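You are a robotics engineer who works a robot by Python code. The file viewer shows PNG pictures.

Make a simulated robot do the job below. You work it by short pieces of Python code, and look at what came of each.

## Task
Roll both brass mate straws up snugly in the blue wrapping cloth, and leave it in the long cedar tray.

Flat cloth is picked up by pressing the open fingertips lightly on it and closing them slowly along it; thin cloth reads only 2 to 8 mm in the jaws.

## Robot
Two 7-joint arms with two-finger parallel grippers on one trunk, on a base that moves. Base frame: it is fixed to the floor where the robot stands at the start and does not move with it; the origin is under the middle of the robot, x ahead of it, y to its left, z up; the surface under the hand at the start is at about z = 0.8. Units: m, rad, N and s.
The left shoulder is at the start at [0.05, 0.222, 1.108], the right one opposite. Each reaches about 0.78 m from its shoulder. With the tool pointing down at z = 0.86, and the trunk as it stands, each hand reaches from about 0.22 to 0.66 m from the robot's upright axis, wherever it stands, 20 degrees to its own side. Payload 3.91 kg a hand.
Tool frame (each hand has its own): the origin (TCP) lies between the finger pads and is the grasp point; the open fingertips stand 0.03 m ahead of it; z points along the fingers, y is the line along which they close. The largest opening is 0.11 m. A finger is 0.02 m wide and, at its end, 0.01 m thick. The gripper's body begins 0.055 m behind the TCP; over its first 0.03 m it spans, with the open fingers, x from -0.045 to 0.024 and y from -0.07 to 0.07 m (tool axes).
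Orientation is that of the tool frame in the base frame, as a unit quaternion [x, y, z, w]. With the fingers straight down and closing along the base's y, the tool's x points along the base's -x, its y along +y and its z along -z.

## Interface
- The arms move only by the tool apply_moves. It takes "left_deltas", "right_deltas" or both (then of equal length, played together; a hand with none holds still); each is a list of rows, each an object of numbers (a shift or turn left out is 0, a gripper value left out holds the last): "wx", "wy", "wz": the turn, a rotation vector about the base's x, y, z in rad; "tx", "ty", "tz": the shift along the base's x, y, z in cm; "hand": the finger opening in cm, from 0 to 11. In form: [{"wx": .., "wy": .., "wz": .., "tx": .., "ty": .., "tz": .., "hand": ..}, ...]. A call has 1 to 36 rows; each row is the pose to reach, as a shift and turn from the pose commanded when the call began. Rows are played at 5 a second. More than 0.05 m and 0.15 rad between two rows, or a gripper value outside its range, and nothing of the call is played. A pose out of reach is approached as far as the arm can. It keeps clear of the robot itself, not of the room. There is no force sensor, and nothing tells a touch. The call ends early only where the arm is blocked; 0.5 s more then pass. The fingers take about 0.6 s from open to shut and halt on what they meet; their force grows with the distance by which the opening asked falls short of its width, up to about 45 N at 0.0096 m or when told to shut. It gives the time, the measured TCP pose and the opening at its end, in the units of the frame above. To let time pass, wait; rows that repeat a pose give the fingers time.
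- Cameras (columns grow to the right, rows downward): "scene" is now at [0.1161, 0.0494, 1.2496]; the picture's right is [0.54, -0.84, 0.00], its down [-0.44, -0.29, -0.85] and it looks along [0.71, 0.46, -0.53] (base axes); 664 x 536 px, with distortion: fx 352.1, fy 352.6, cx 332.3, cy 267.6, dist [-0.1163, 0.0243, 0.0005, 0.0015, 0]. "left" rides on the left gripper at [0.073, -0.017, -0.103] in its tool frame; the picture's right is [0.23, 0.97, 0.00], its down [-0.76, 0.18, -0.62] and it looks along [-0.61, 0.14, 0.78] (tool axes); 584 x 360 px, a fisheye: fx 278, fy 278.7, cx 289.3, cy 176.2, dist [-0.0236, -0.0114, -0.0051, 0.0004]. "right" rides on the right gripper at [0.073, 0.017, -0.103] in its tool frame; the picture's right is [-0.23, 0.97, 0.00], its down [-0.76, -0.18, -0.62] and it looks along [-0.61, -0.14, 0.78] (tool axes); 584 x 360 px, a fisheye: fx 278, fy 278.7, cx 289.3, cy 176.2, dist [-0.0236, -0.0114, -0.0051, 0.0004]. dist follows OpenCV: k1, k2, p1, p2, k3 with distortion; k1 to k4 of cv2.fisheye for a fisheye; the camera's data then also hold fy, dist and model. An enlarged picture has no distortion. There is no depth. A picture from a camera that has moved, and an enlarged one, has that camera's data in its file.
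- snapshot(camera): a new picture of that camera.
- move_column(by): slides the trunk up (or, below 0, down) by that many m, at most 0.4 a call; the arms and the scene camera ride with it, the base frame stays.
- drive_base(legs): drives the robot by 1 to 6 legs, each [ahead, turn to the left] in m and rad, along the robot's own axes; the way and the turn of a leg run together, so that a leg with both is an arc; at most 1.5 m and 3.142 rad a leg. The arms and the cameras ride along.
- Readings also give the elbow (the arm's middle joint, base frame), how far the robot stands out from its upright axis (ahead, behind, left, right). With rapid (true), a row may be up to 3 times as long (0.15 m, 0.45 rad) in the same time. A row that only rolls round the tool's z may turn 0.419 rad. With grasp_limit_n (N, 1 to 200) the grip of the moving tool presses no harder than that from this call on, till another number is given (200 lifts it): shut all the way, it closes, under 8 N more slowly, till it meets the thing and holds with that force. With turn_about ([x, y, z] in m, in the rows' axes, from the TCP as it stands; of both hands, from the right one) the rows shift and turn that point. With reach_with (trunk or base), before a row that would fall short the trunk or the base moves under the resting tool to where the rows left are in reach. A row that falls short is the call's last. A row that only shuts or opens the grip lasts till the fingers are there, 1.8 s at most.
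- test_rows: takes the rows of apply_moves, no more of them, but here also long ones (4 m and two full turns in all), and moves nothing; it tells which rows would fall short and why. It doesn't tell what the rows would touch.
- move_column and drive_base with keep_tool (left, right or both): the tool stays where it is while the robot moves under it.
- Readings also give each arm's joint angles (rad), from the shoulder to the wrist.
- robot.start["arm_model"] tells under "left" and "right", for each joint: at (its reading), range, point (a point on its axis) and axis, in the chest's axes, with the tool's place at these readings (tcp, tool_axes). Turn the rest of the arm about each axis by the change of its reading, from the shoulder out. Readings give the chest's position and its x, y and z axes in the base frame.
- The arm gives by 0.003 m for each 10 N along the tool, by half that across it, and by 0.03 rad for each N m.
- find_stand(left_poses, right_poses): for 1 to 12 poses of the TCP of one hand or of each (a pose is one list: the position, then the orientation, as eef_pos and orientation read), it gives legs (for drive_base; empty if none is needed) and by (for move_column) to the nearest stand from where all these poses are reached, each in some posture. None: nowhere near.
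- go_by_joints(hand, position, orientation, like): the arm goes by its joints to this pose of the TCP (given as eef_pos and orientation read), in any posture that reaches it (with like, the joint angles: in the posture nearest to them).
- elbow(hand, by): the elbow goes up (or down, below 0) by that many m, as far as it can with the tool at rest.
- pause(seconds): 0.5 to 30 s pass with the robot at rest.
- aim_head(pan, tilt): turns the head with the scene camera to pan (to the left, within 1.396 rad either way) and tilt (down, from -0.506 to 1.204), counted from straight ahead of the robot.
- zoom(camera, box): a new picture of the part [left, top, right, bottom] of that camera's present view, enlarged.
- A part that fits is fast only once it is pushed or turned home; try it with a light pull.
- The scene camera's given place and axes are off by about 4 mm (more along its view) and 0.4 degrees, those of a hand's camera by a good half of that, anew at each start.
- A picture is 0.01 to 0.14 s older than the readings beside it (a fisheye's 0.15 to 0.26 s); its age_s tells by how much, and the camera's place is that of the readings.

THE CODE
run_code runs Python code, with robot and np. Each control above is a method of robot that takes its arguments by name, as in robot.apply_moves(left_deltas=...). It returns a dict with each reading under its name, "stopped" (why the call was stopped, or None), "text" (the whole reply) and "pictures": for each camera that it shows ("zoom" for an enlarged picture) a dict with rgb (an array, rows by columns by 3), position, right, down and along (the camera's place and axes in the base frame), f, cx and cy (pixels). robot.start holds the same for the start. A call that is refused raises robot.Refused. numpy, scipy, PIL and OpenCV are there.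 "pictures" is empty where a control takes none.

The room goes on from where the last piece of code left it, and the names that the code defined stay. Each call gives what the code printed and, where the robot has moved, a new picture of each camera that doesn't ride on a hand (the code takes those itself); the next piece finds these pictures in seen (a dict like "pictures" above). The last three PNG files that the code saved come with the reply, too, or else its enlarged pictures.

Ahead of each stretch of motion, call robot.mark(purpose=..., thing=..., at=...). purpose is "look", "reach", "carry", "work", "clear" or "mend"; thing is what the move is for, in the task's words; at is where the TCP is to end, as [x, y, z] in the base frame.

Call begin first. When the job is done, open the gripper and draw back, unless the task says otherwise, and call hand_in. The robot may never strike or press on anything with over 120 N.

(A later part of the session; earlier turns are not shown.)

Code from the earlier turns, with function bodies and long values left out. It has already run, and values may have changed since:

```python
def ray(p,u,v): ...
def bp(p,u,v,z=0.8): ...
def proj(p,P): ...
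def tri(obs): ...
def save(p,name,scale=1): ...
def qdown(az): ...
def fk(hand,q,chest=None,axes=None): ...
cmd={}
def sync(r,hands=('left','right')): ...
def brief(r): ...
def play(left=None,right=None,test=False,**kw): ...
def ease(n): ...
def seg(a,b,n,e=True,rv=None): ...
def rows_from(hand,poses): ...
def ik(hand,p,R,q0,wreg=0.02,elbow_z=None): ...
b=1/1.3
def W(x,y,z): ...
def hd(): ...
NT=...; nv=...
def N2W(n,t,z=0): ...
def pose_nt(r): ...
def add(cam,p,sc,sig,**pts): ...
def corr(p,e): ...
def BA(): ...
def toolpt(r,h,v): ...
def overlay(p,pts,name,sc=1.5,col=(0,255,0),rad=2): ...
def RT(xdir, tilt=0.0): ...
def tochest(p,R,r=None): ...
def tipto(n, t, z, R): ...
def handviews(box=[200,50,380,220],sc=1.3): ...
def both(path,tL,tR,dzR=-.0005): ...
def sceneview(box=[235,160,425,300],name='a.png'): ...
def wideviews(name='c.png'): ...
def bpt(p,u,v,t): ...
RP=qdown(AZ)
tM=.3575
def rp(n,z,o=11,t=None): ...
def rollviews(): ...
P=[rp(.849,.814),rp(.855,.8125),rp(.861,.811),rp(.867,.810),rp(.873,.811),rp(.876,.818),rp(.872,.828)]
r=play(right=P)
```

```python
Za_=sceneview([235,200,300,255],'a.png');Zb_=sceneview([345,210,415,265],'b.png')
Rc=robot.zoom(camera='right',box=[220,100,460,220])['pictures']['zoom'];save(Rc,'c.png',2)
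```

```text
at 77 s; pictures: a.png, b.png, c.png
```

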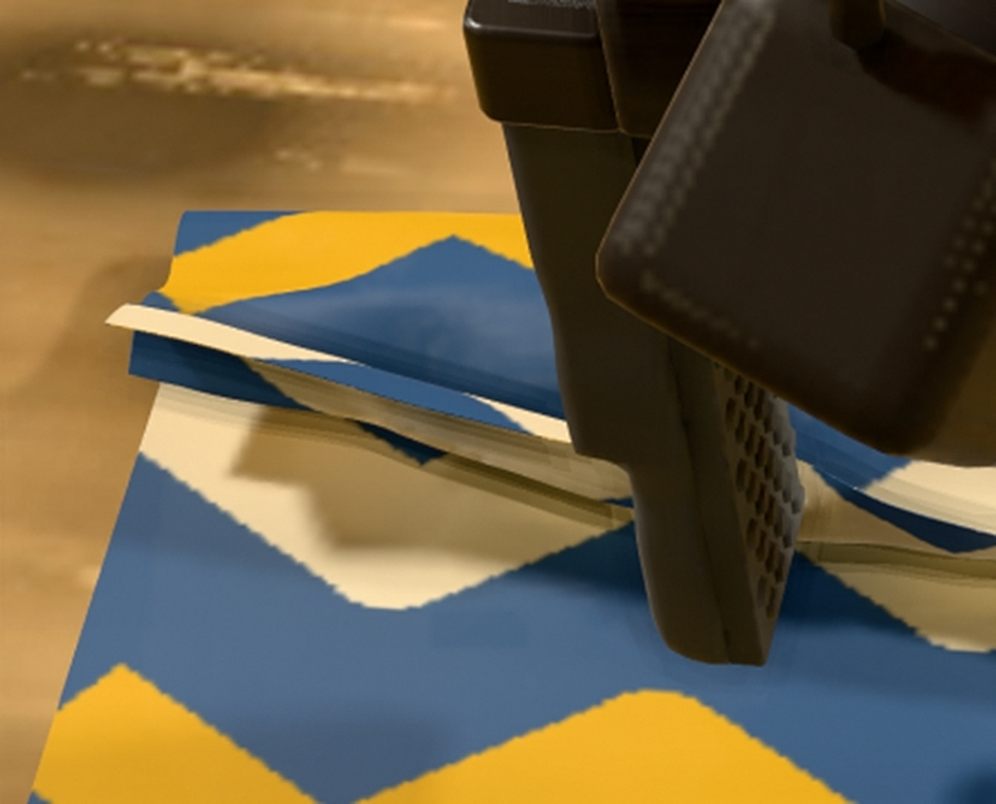

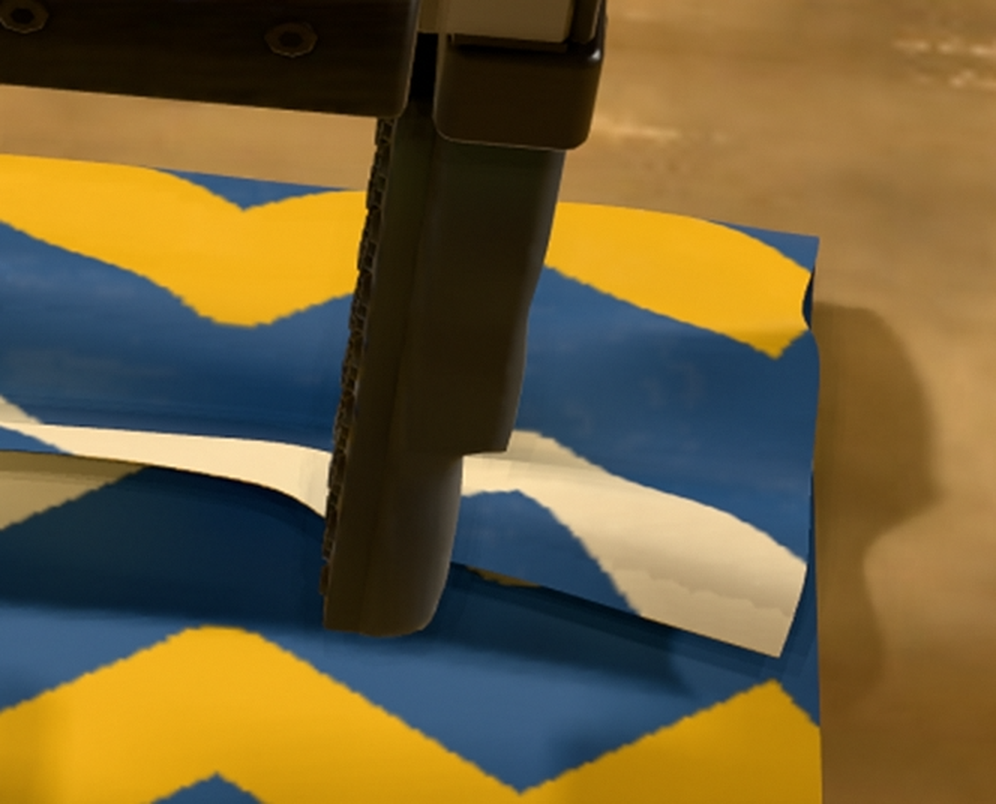

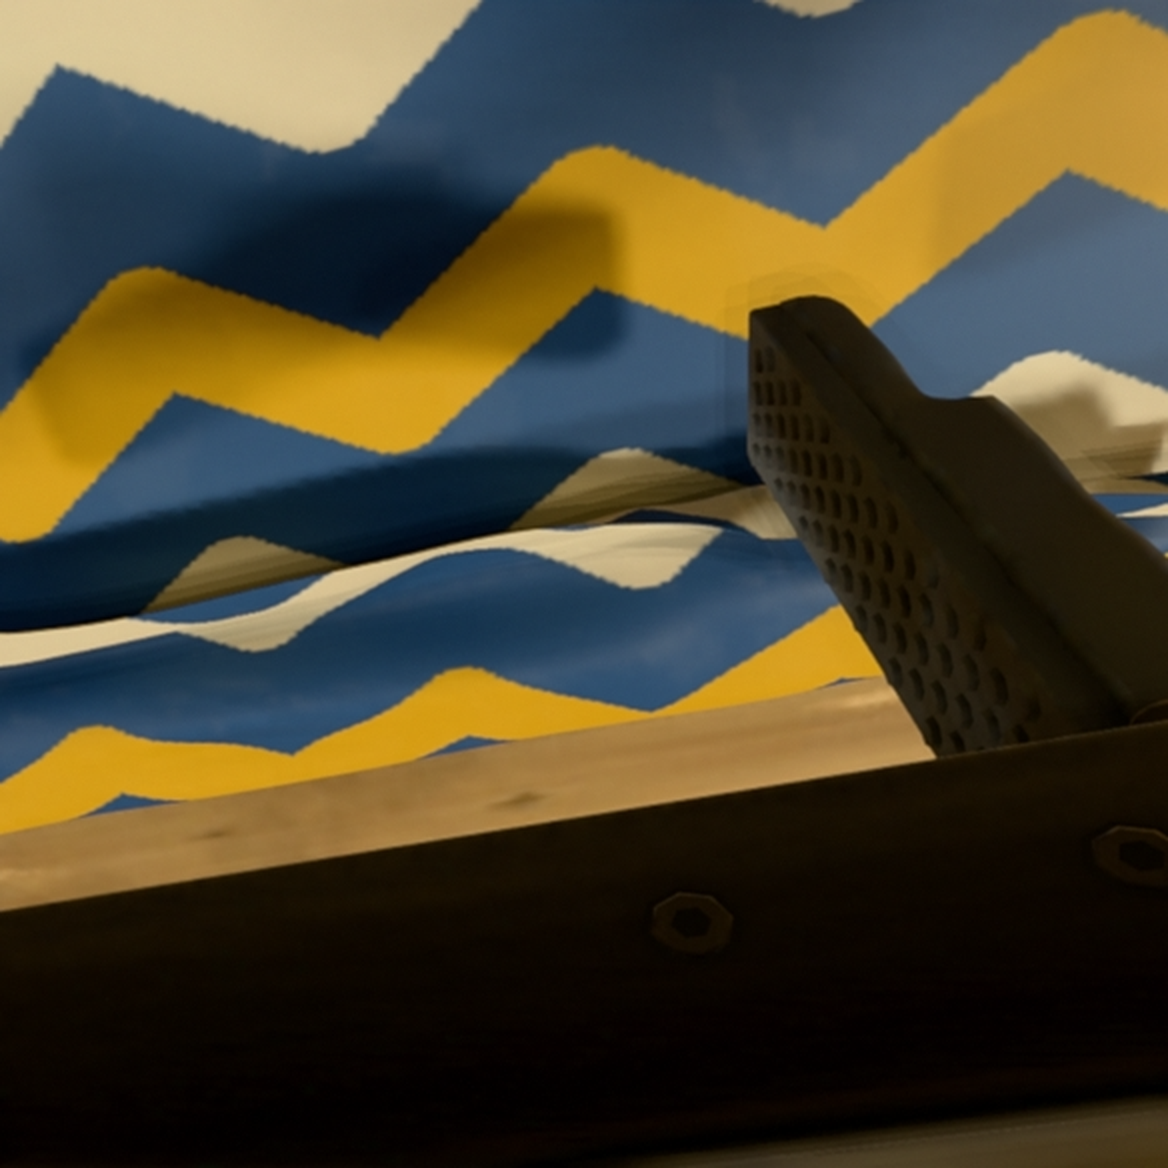

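```python
P=[rp(.862,.837),rp(.842,.838),rp(.826,.833),rp(.821,.824),rp(.821,.816),rp(.821,.8115),rp(.821,.8115),rp(.821,.8115)]
r=play(right=P);print(NT(r['right_eef_pos']))
V=rollviews()
```

```text
left [ 0.909  -0.0089  0.96  ] err mm [ 2.3 -0.5  0. ] rot [ 0.001 -0.002  0.002] open 0.0299 q [1.6, 1.201, -1.47, 2.044, -1.501, 1.682, -0.735]
right [0.8592 0.2472 0.8451] err mm [-1.4 -0.1  3.6] rot [ 0.     0.006 -0.003] open 0.1099 q [1.518, 0.047, -1.763, 1.285, -1.571, 1.365, -1.885]
t 78.8 stopped None base [1.3216, 0.2343, 3.025] chest [1.3217, 0.2355, 1.111]
[0.82  0.357]
at 82 s; pictures: scene, a.png, b.png, c.png
```

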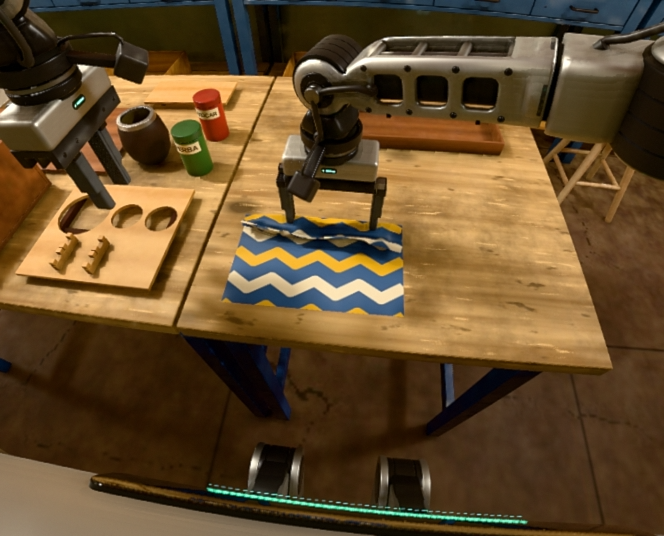

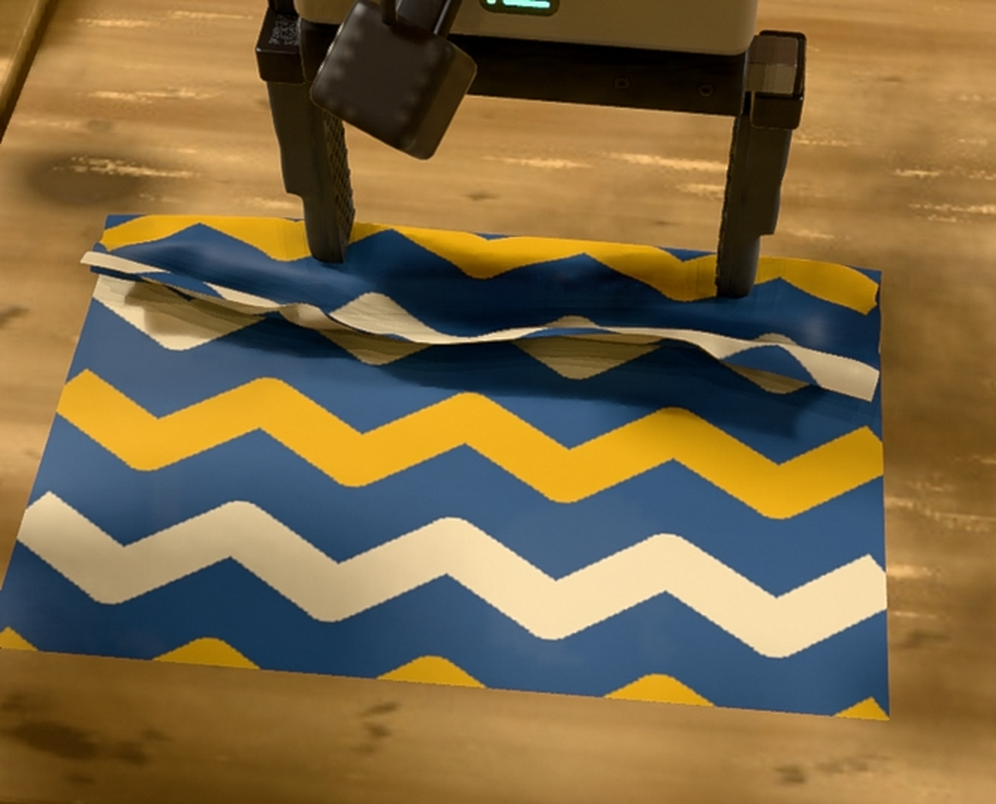

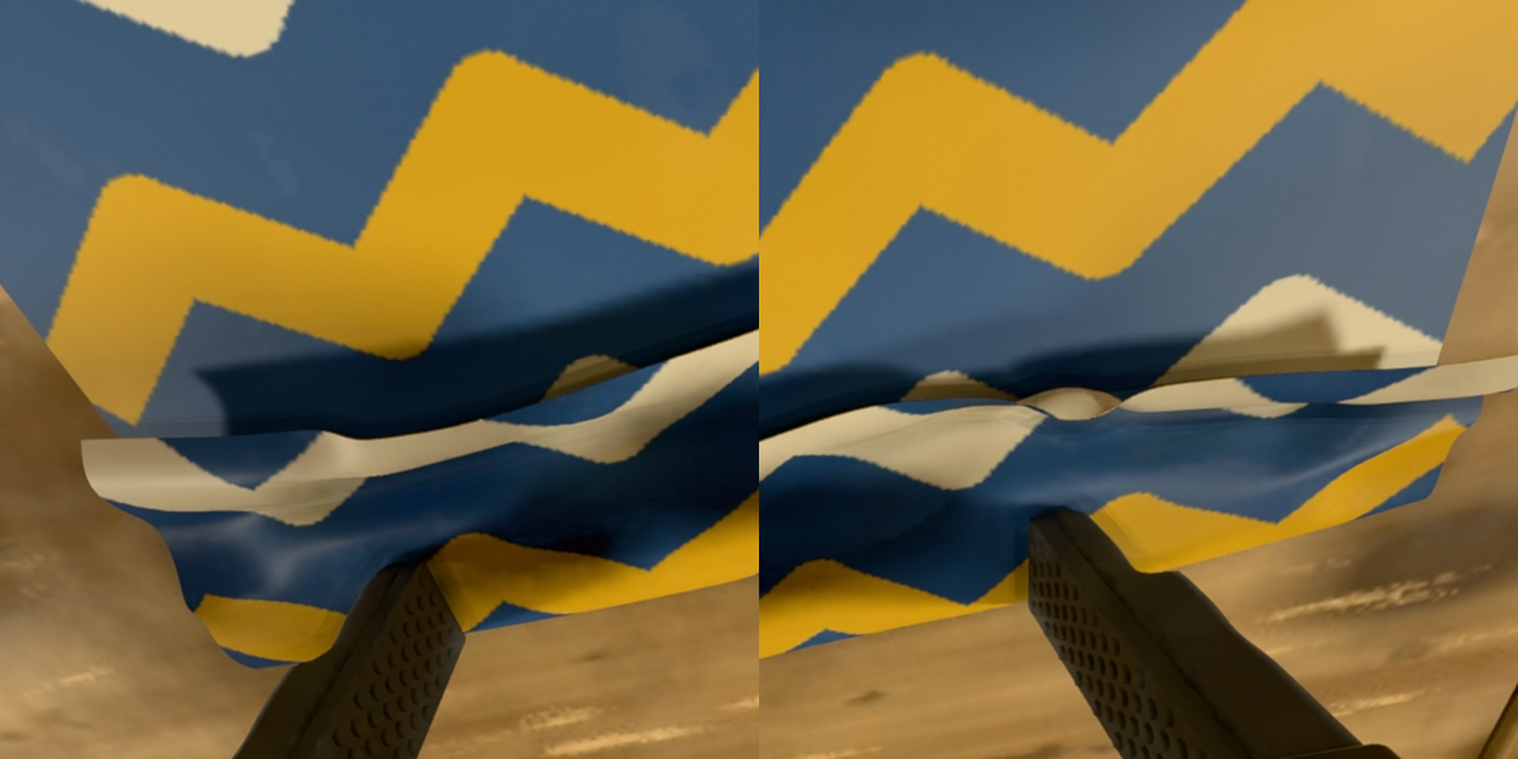

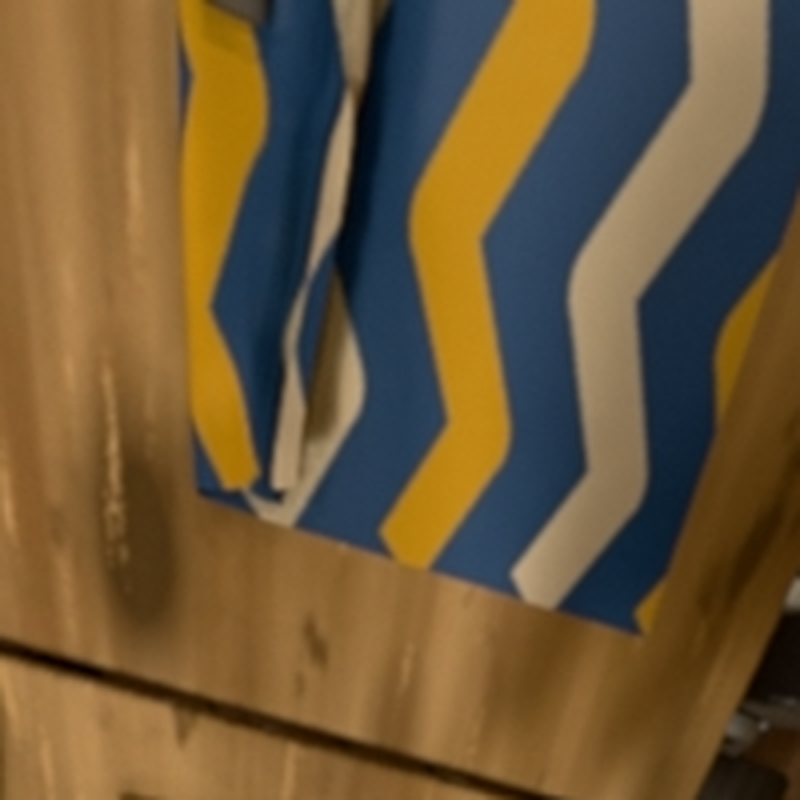

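```python
P=[rp(.821+d,.8124) for d in (.003,.007,.012,.017,.021,.024)]
r=play(right=P);print(NT(r['right_eef_pos']))
V=rollviews()
```

```text
left [ 0.909  -0.009   0.9599] err mm [ 2.3 -0.6 -0.1] rot [ 0.001 -0.002  0.002] open 0.0299 q [1.6, 1.203, -1.477, 2.044, -1.504, 1.676, -0.735]
right [0.8854 0.2441 0.8452] err mm [ 1.  -0.   2.8] rot [-0.003  0.008 -0.005] open 0.1097 q [1.546, 0.072, -1.803, 1.405, -1.562, 1.33, -1.791]
t 83.4 stopped None base [1.3216, 0.2343, 3.025] chest [1.3213, 0.2365, 1.1137]
[0.846 0.358]
at 84 s; pictures: scene, a.png, b.png, c.png
```

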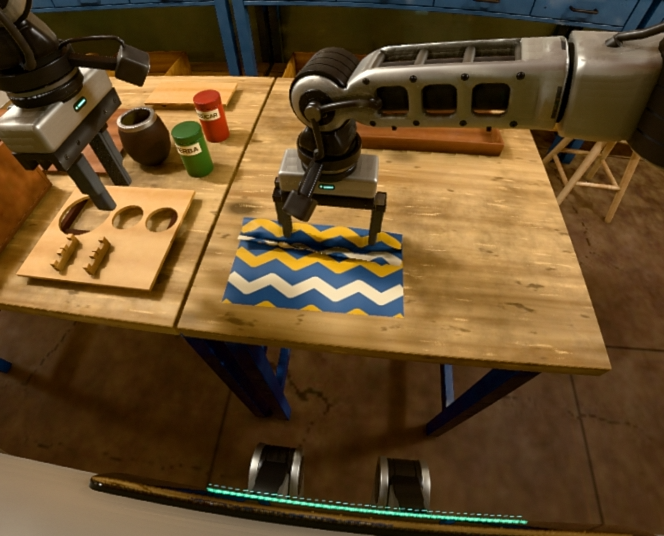

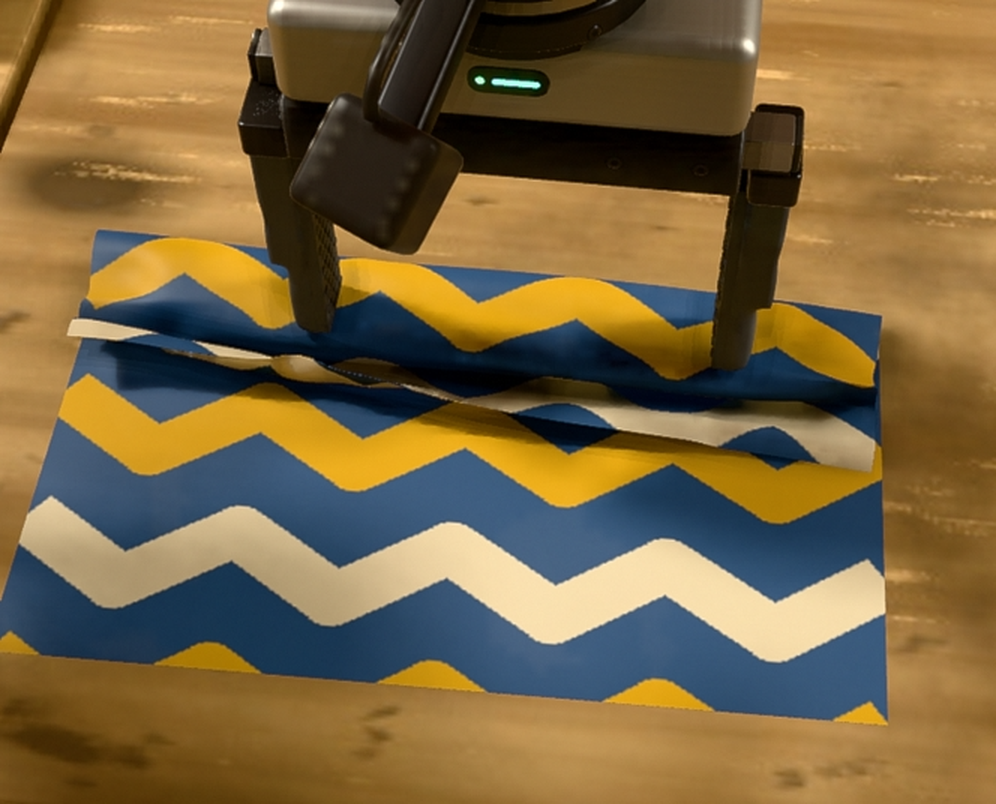

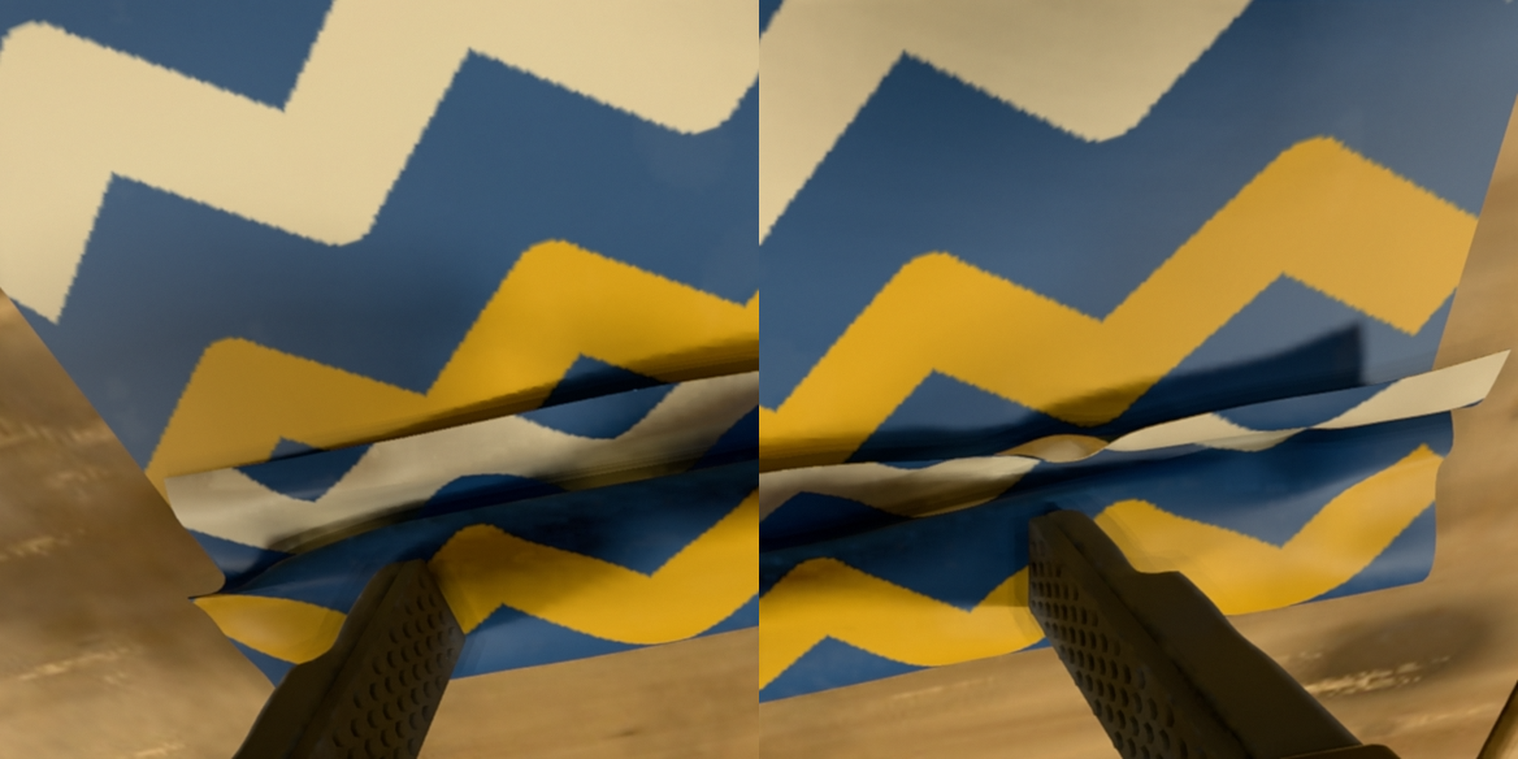

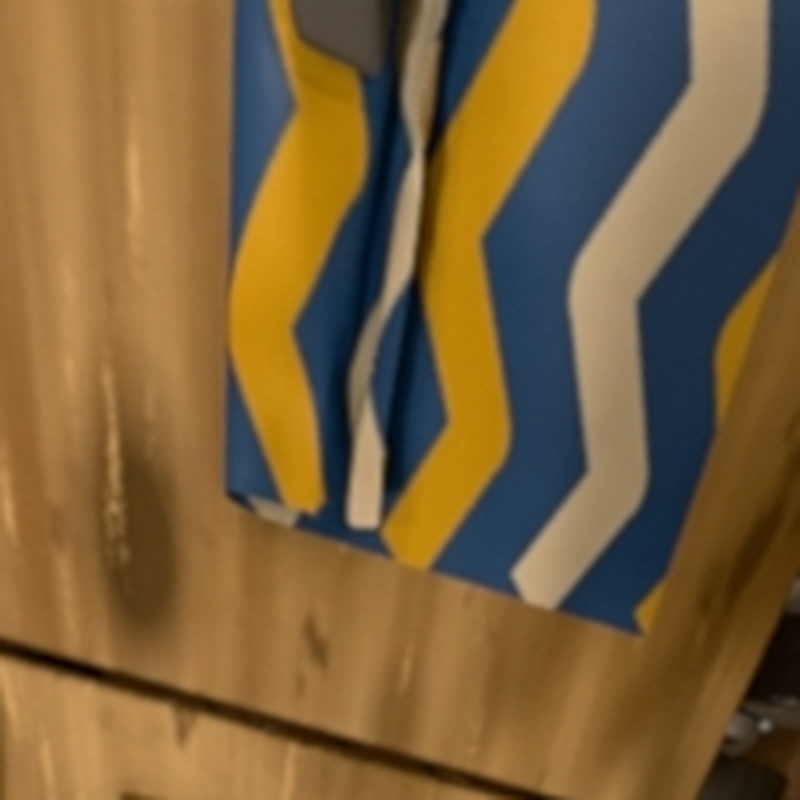

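```python
P=[rp(.845+d,.8126) for d in (.004,.009,.014,.018,.020)]
r=play(right=P);print(NT(r['right_eef_pos']))
V=rollviews()
```

```text
left [ 0.909  -0.009   0.9599] err mm [ 2.3 -0.6 -0.1] rot [ 0.001 -0.002  0.002] open 0.0299 q [1.6, 1.203, -1.477, 2.044, -1.504, 1.676, -0.735]
right [0.9042 0.2424 0.8435] err mm [-0.1  0.9  0.9] rot [-0.003  0.008 -0.005] open 0.1097 q [1.553, 0.089, -1.81, 1.494, -1.578, 1.326, -1.717]
t 85.3 stopped None base [1.3216, 0.2343, 3.025] chest [1.3213, 0.2365, 1.1137]
[0.865 0.358]
at 85 s; pictures: scene, a.png, b.png, c.png
```

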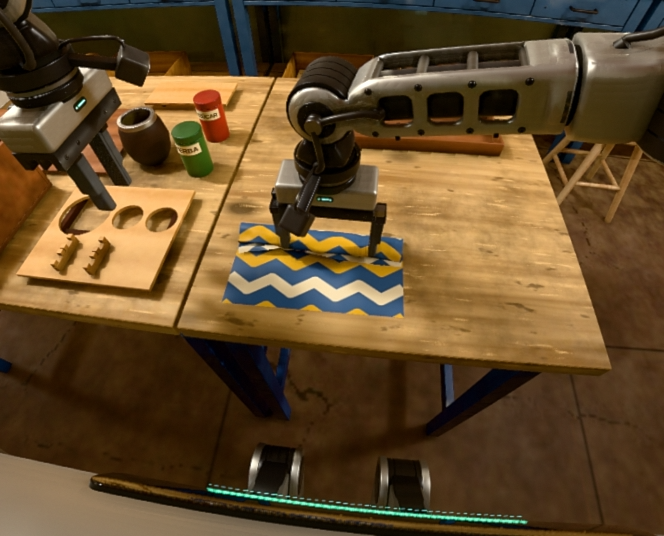

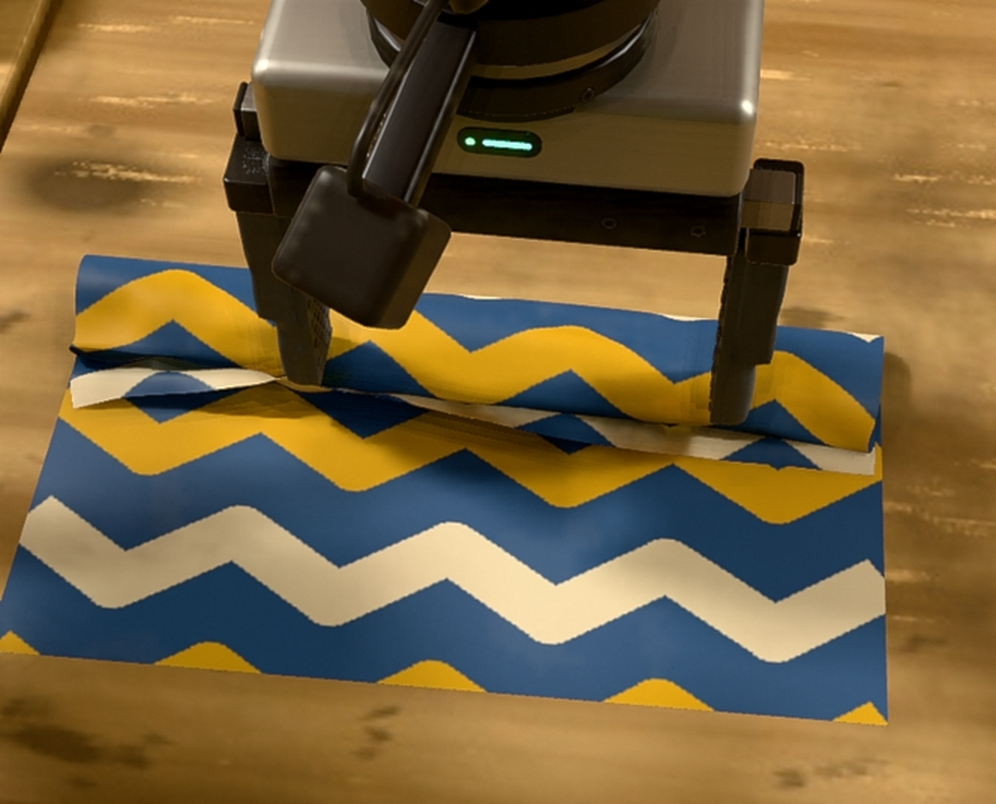

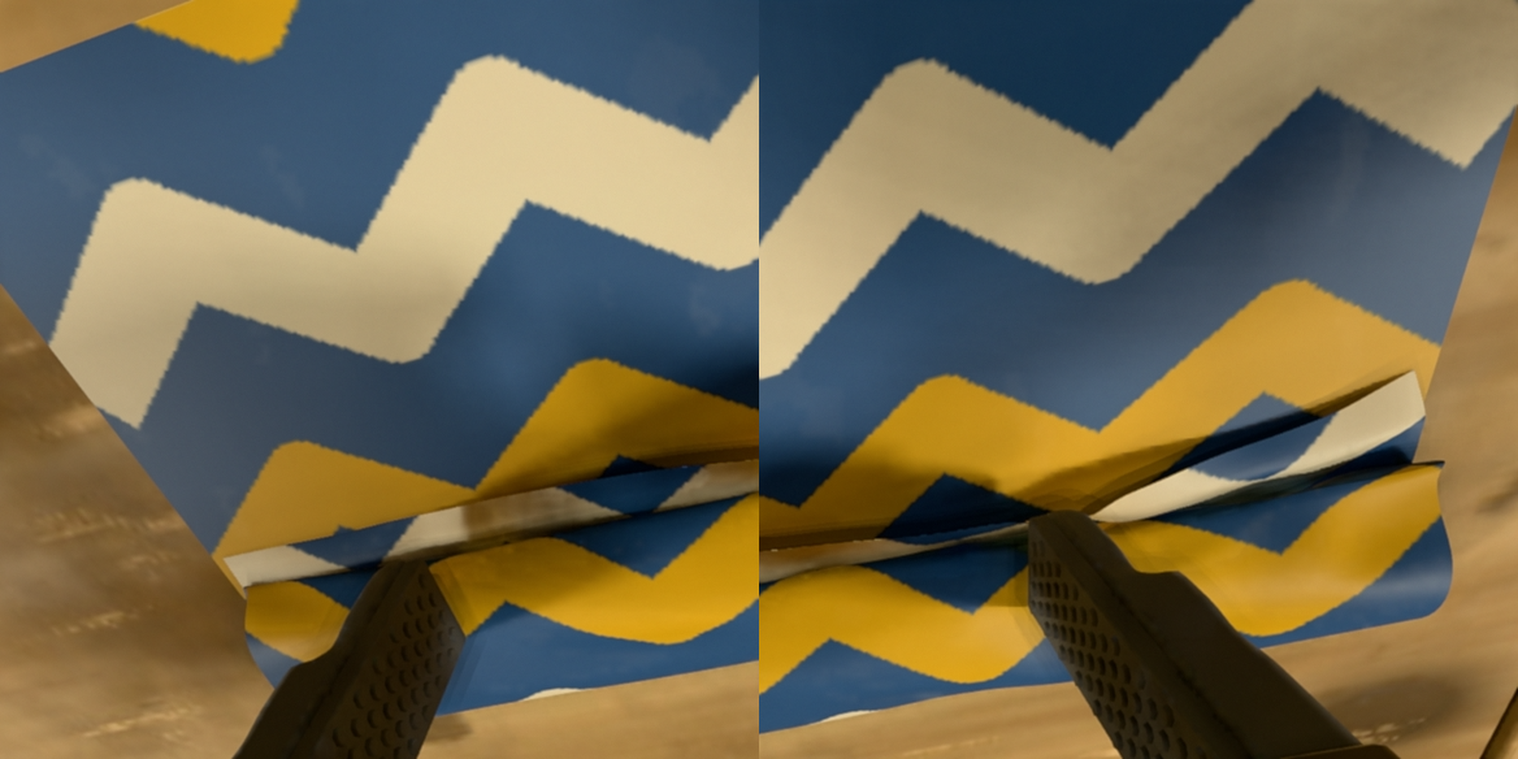

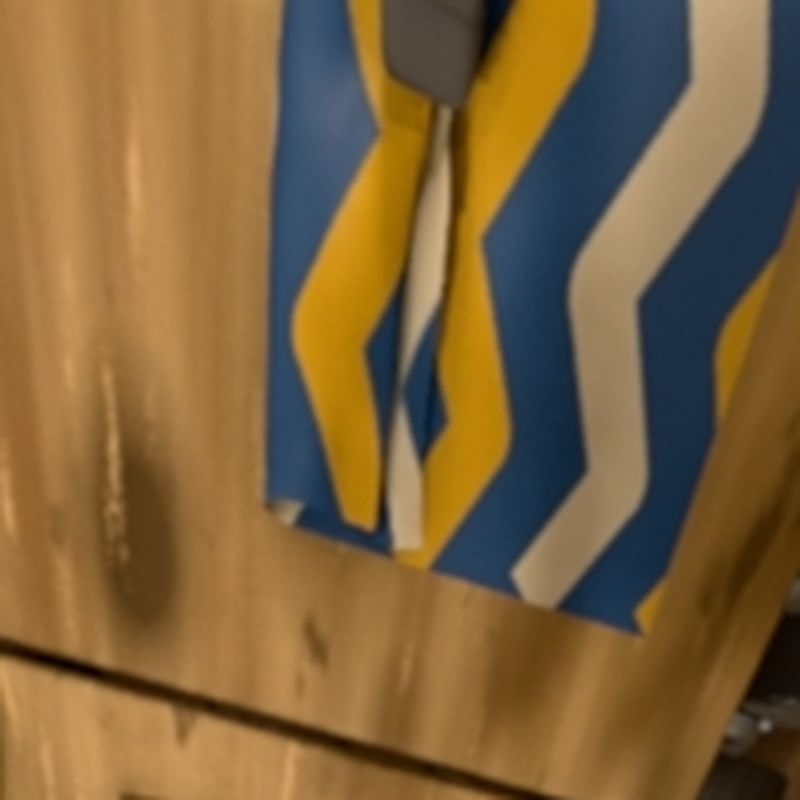

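```python
_,Rb,Ra,_,_=V
def nR(u,v,z=.811):
    return NT(bp(Rb,u*b,v*b,z)) if u<759 else NT(bp(Ra,(u-759)*b,v*b,z))
print('rear',[nR(u,v) for u,v in [(445,715),(740,665),(860,718),(1260,642),(1420,615)]])
print('front',[nR(u,v,.809) for u,v in [(260,582),(520,538),(740,495),(850,562),(1200,510),(1430,462)]])
print('strip edge',[nR(u,v,.803) for u,v in [(225,558),(540,488),(1410,372)]],'near edge',nR(100,36,.801),nR(180,4,.801))
```

```text
rear [array([0.832, 0.43 ]), array([0.831, 0.361]), array([0.83 , 0.339]), array([0.831, 0.25 ]), array([0.83 , 0.217])]
front [array([0.873, 0.452]), array([0.87 , 0.396]), array([0.869, 0.352]), array([0.87 , 0.335]), array([0.865, 0.266]), array([0.864, 0.225])]
strip edge [array([0.877, 0.46 ]), array([0.877, 0.391]), array([0.88 , 0.229])] near edge [0.957 0.427] [0.957 0.413]
at 85 s; pictures: none, as the robot has not moved
```

```python
def stroke(c0,L,z,zup=.831):
    p=cmd['right'][0];c=float(p@nv);zz=p[2]-.03
    P=[rp(c,zz+.007),rp(c-.003,zup-.003),rp(c+(c0-c)*.55,zup),rp(c0+.001,zup-.005),rp(c0,z+.005),rp(c0,z)]
    n=int(np.ceil(L/.0065))
    P+=[rp(c0+L*t,z) for t in ease(n)]
    r=play(right=P);print(NT(r['right_eef_pos']))
    global V,Rb,Ra
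    V=rollviews();_,Rb,Ra,_,_=V
    return r
robot.mark(purpose='work',thing='blue wrapping cloth, rolling the straws up',at=list(rp(.879,.813)[0]))
r=stroke(.835,.044,.8130)
```

```text
left [ 0.909  -0.0091  0.9599] err mm [ 2.3 -0.7 -0.1] rot [ 0.001 -0.002  0.002] open 0.0299 q [1.6, 1.203, -1.477, 2.044, -1.504, 1.676, -0.735]
right [0.9184 0.2395 0.8444] err mm [ 0.3 -0.2  1.4] rot [-0.003  0.008 -0.005] open 0.1097 q [1.553, 0.098, -1.808, 1.552, -1.59, 1.326, -1.667]
t 88.4 stopped None base [1.3216, 0.2343, 3.025] chest [1.3213, 0.2364, 1.1137]
[0.879 0.357]
at 88 s; pictures: scene, a.png, b.png, c.png
```

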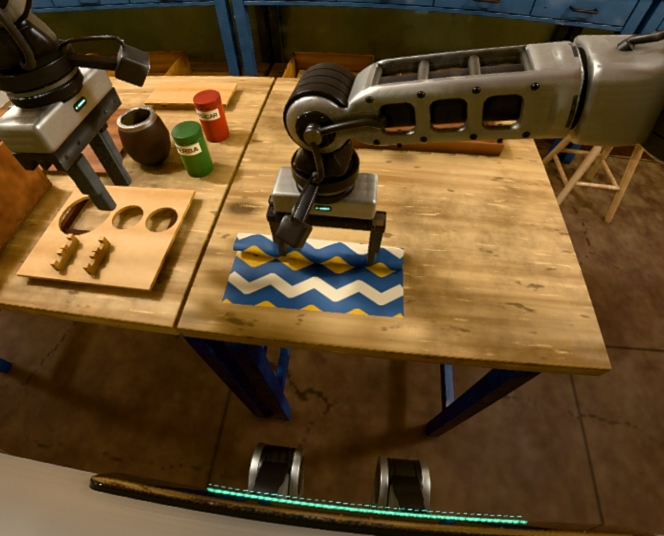

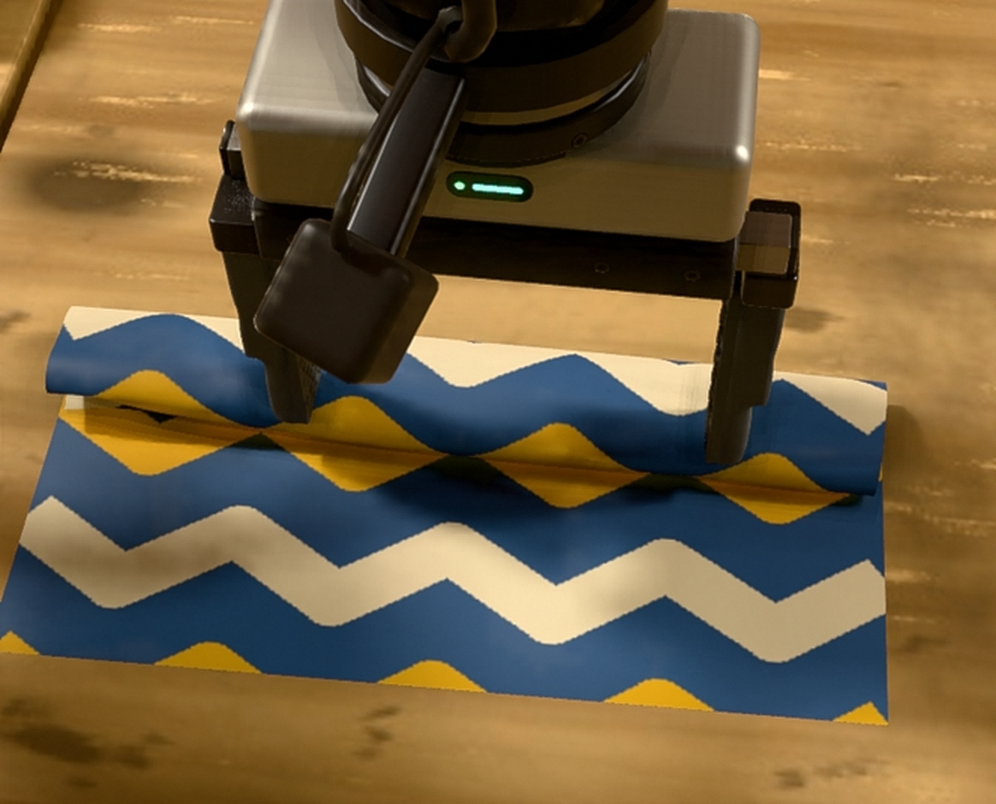

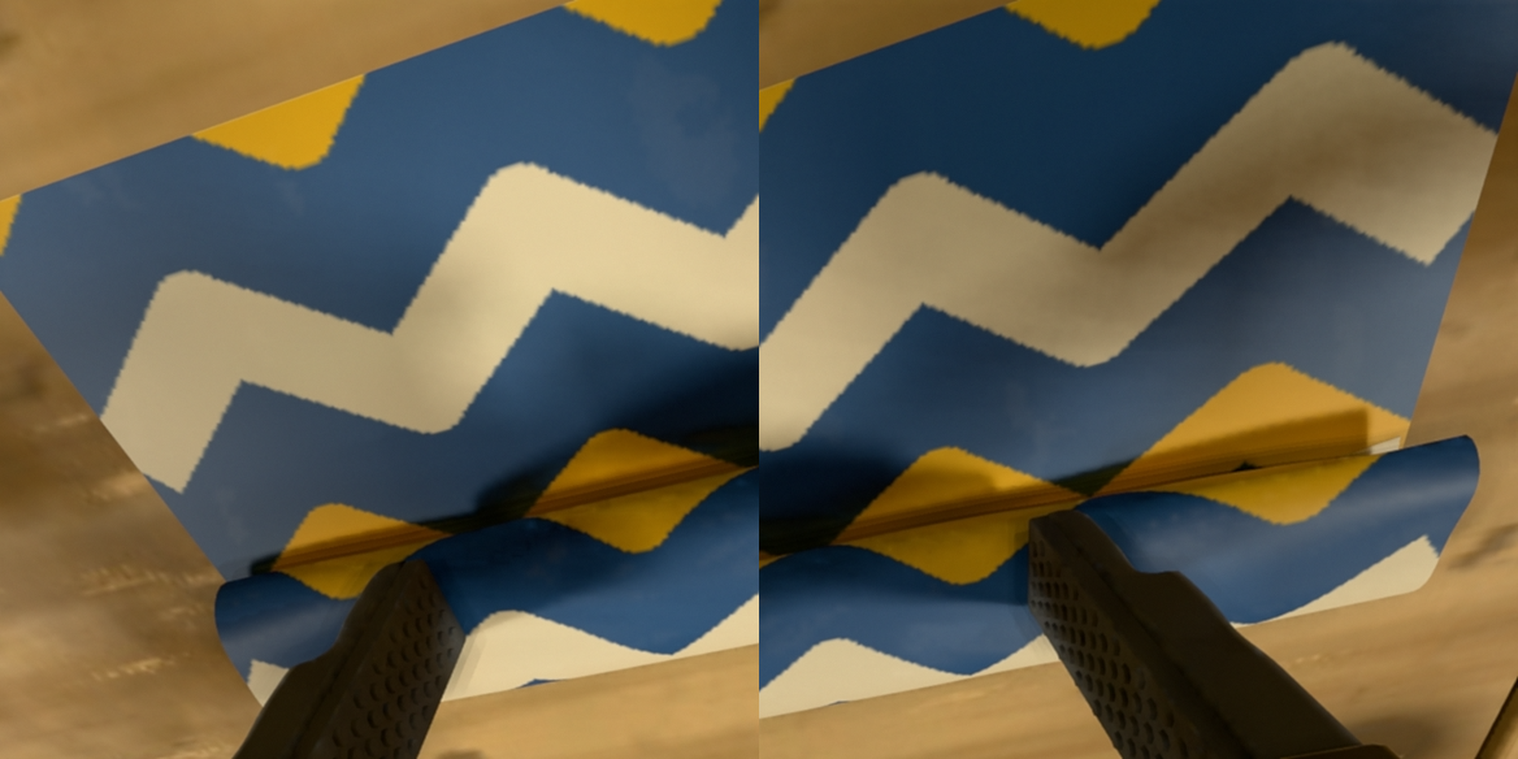

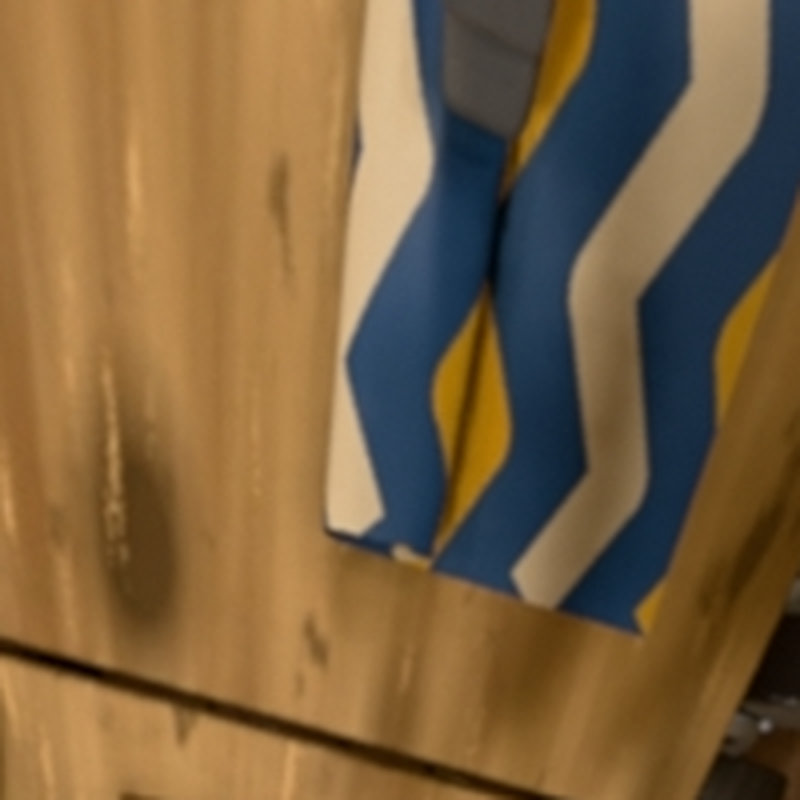

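```python
print('rear',[nR(u,v) for u,v in [(445,701),(740,646),(860,698),(1260,622),(1410,592)]])
print('front',[nR(u,v,.809) for u,v in [(240,575),(520,517),(740,469),(850,545),(1200,475),(1450,437)]])
```

```text
rear [array([0.851, 0.427]), array([0.85 , 0.359]), array([0.85 , 0.337]), array([0.85 , 0.249]), array([0.85, 0.22])]
front [array([0.89 , 0.454]), array([0.889, 0.394]), array([0.889, 0.35 ]), array([0.888, 0.334]), array([0.886, 0.266]), array([0.883, 0.221])]
at 88 s; pictures: none, as the robot has not moved
```

```python
robot.mark(purpose='work',thing='blue wrapping cloth, rolling the straws up',at=list(rp(.903,.8126)[0]))
r=stroke(.853,.050,.8126)
```

```text
left [ 0.909 -0.009  0.96 ] err mm [ 2.3 -0.6  0. ] rot [ 0.001 -0.002  0.002] open 0.0299 q [1.6, 1.203, -1.477, 2.044, -1.504, 1.676, -0.735]
right [0.942  0.2359 0.8451] err mm [ 0.1 -0.7  2.5] rot [-0.002  0.006  0.001] open 0.1097 q [1.555, 0.11, -1.812, 1.649, -1.613, 1.326, -1.58]
t 91.7 stopped None base [1.3216, 0.2343, 3.025] chest [1.3213, 0.2365, 1.1137]
[0.903 0.357]
at 92 s; pictures: scene, a.png, b.png, c.png
```

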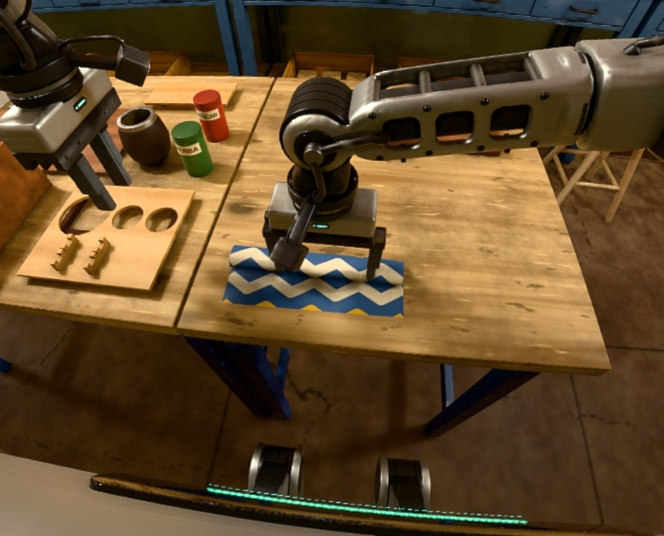

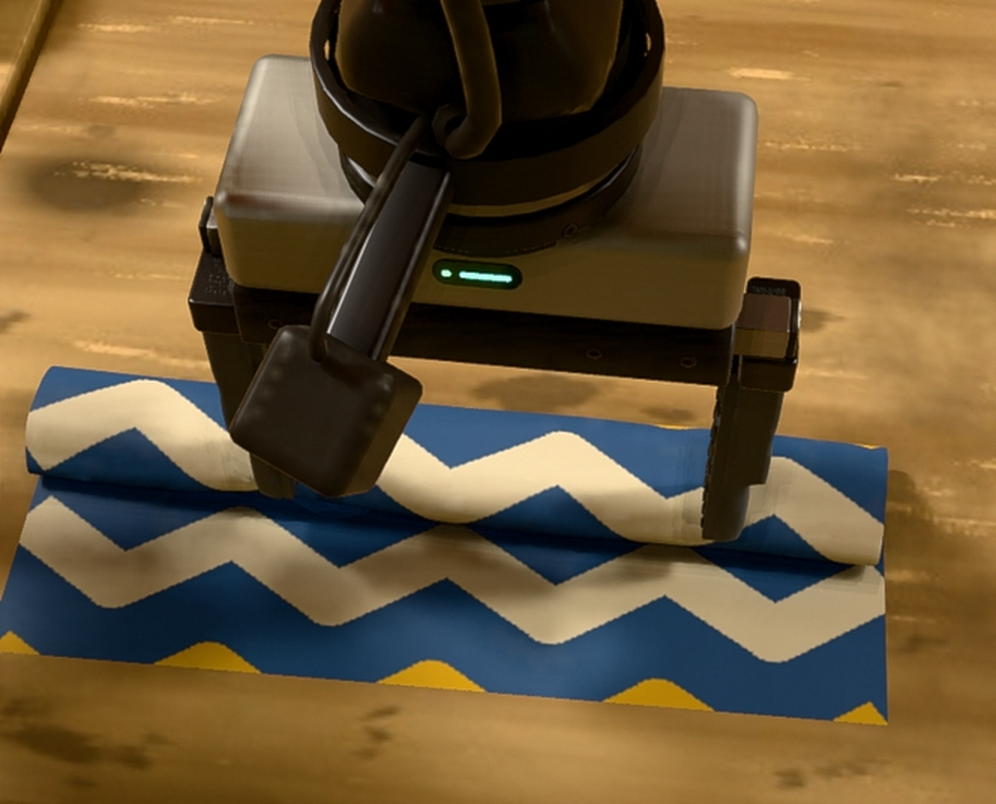

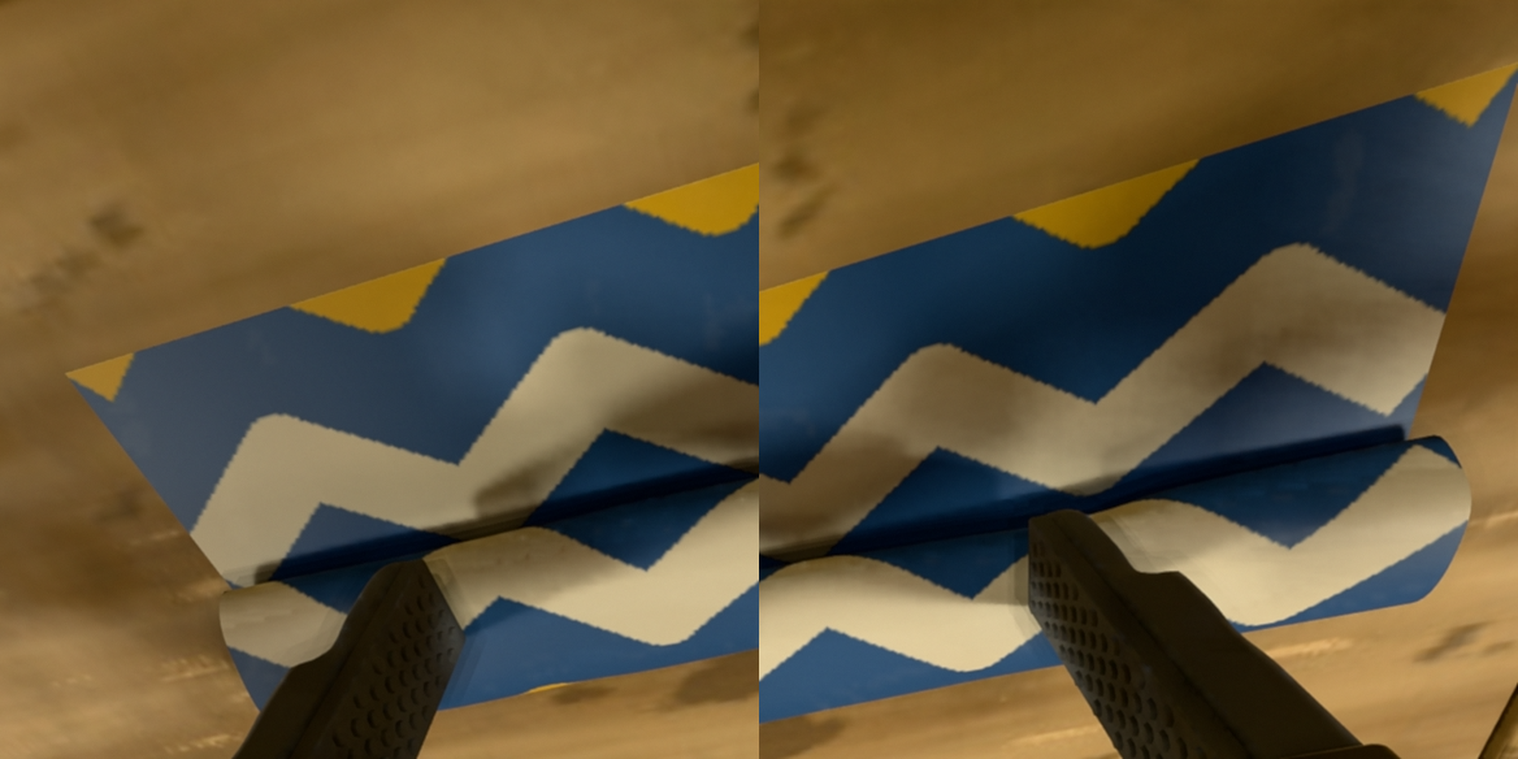

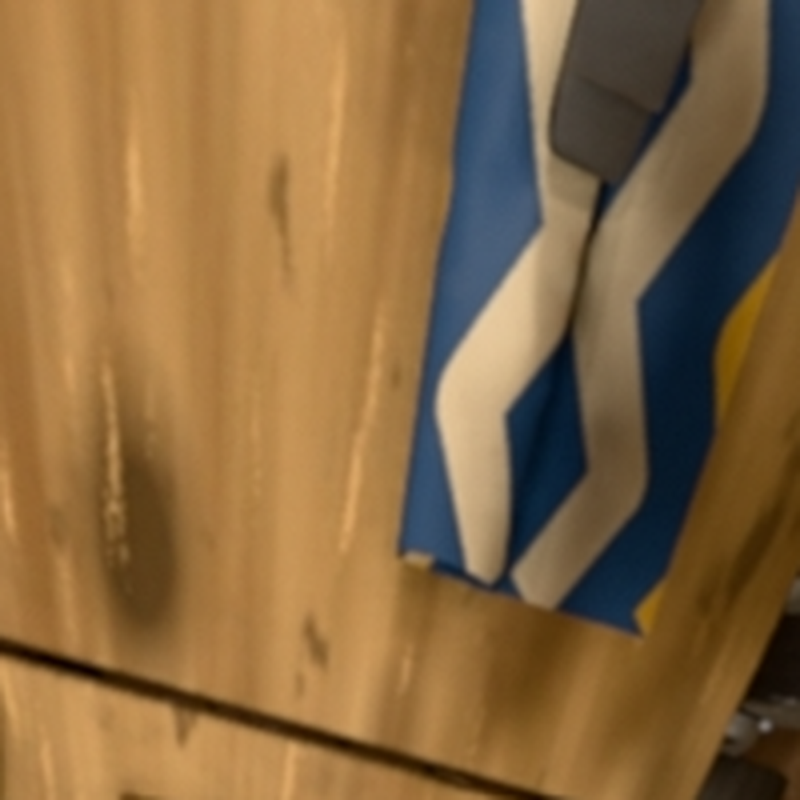

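```python
print('rear',[nR(u,v) for u,v in [(445,710),(740,653),(860,703),(1260,630),(1410,602)]])
print('front',[nR(u,v,.809) for u,v in [(240,588),(520,528),(740,481),(850,555),(1200,484),(1420,437)]])
robot.mark(purpose='work',thing='blue wrapping cloth, rolling the straws up',at=list(rp(.926,.813)[0]))
r=stroke(.8755,.050,.8130,zup=.832)
```

```text
rear [array([0.872, 0.43 ]), array([0.872, 0.36 ]), array([0.872, 0.338]), array([0.871, 0.249]), array([0.871, 0.219])]
front [array([0.911, 0.457]), array([0.911, 0.396]), array([0.91 , 0.351]), array([0.909, 0.335]), array([0.908, 0.266]), array([0.908, 0.227])]
left [ 0.9089 -0.009   0.96  ] err mm [ 2.2 -0.6  0. ] rot [ 0.001 -0.002  0.002] open 0.0299 q [1.6, 1.203, -1.477, 2.044, -1.504, 1.676, -0.735]
right [0.9405 0.237  0.8444] err mm [-23.7   3.4   1.4] rot [ 0.     0.004 -0.003] open 0.1097 q [1.55, 0.105, -1.808, 1.634, -1.611, 1.333, -1.59]
t 94.5 stopped stopped in row 12 (right hand): the arm was blocked; the commanded pose is now the measured one base [1.3216, 0.2343, 3.025] chest [1.3211, 0.2365, 1.1137]
t: 94.5
left_eef_pos: [0.9089, -0.009, 0.96]
left_orientation: [0.751, 0.66, 0.001, 0.0]
left_opening: 0.0299
left_joint angles: [1.6, 1.203, -1.477, 2.044, -1.504, 1.676, -0.735]
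left_elbow: [1.0848, -0.2321, 1.1209]
right_eef_pos: [0.9405, 0.237, 0.8444]
right_orientation: [0.998, -0.067, -0.002, 0.0]
right_opening: 0.1097
right_joint angles: [1.55, 0.105, -1.808, 1.634, -1.611, 1.333, -1.59]
right_elbow: [1.004, 0.511, 1.1003]
right joints allow a turn about the tool's z of: [4.538, -1.396]
trunk travel left (down, up): [-0.355, 0.127]
robot x, y, heading: [1.3216, 0.2343, 3.025]
stands out: [0.437, 0.293, 0.556, 0.293]
chest position: [1.3211, 0.2365, 1.1137]
chest axes: [[-0.9929, 0.1187, 0.0], [-0.1187, -0.9929, 0.0], [0.0, 0.0, 1.0]]
head pan, tilt: [0.098, 0.977]
stopped in row 12 (right hand): the arm was blocked; the commanded pose is now the measured one
[0.902 0.358]
at 95 s; pictures: scene, a.png, b.png, c.png
```

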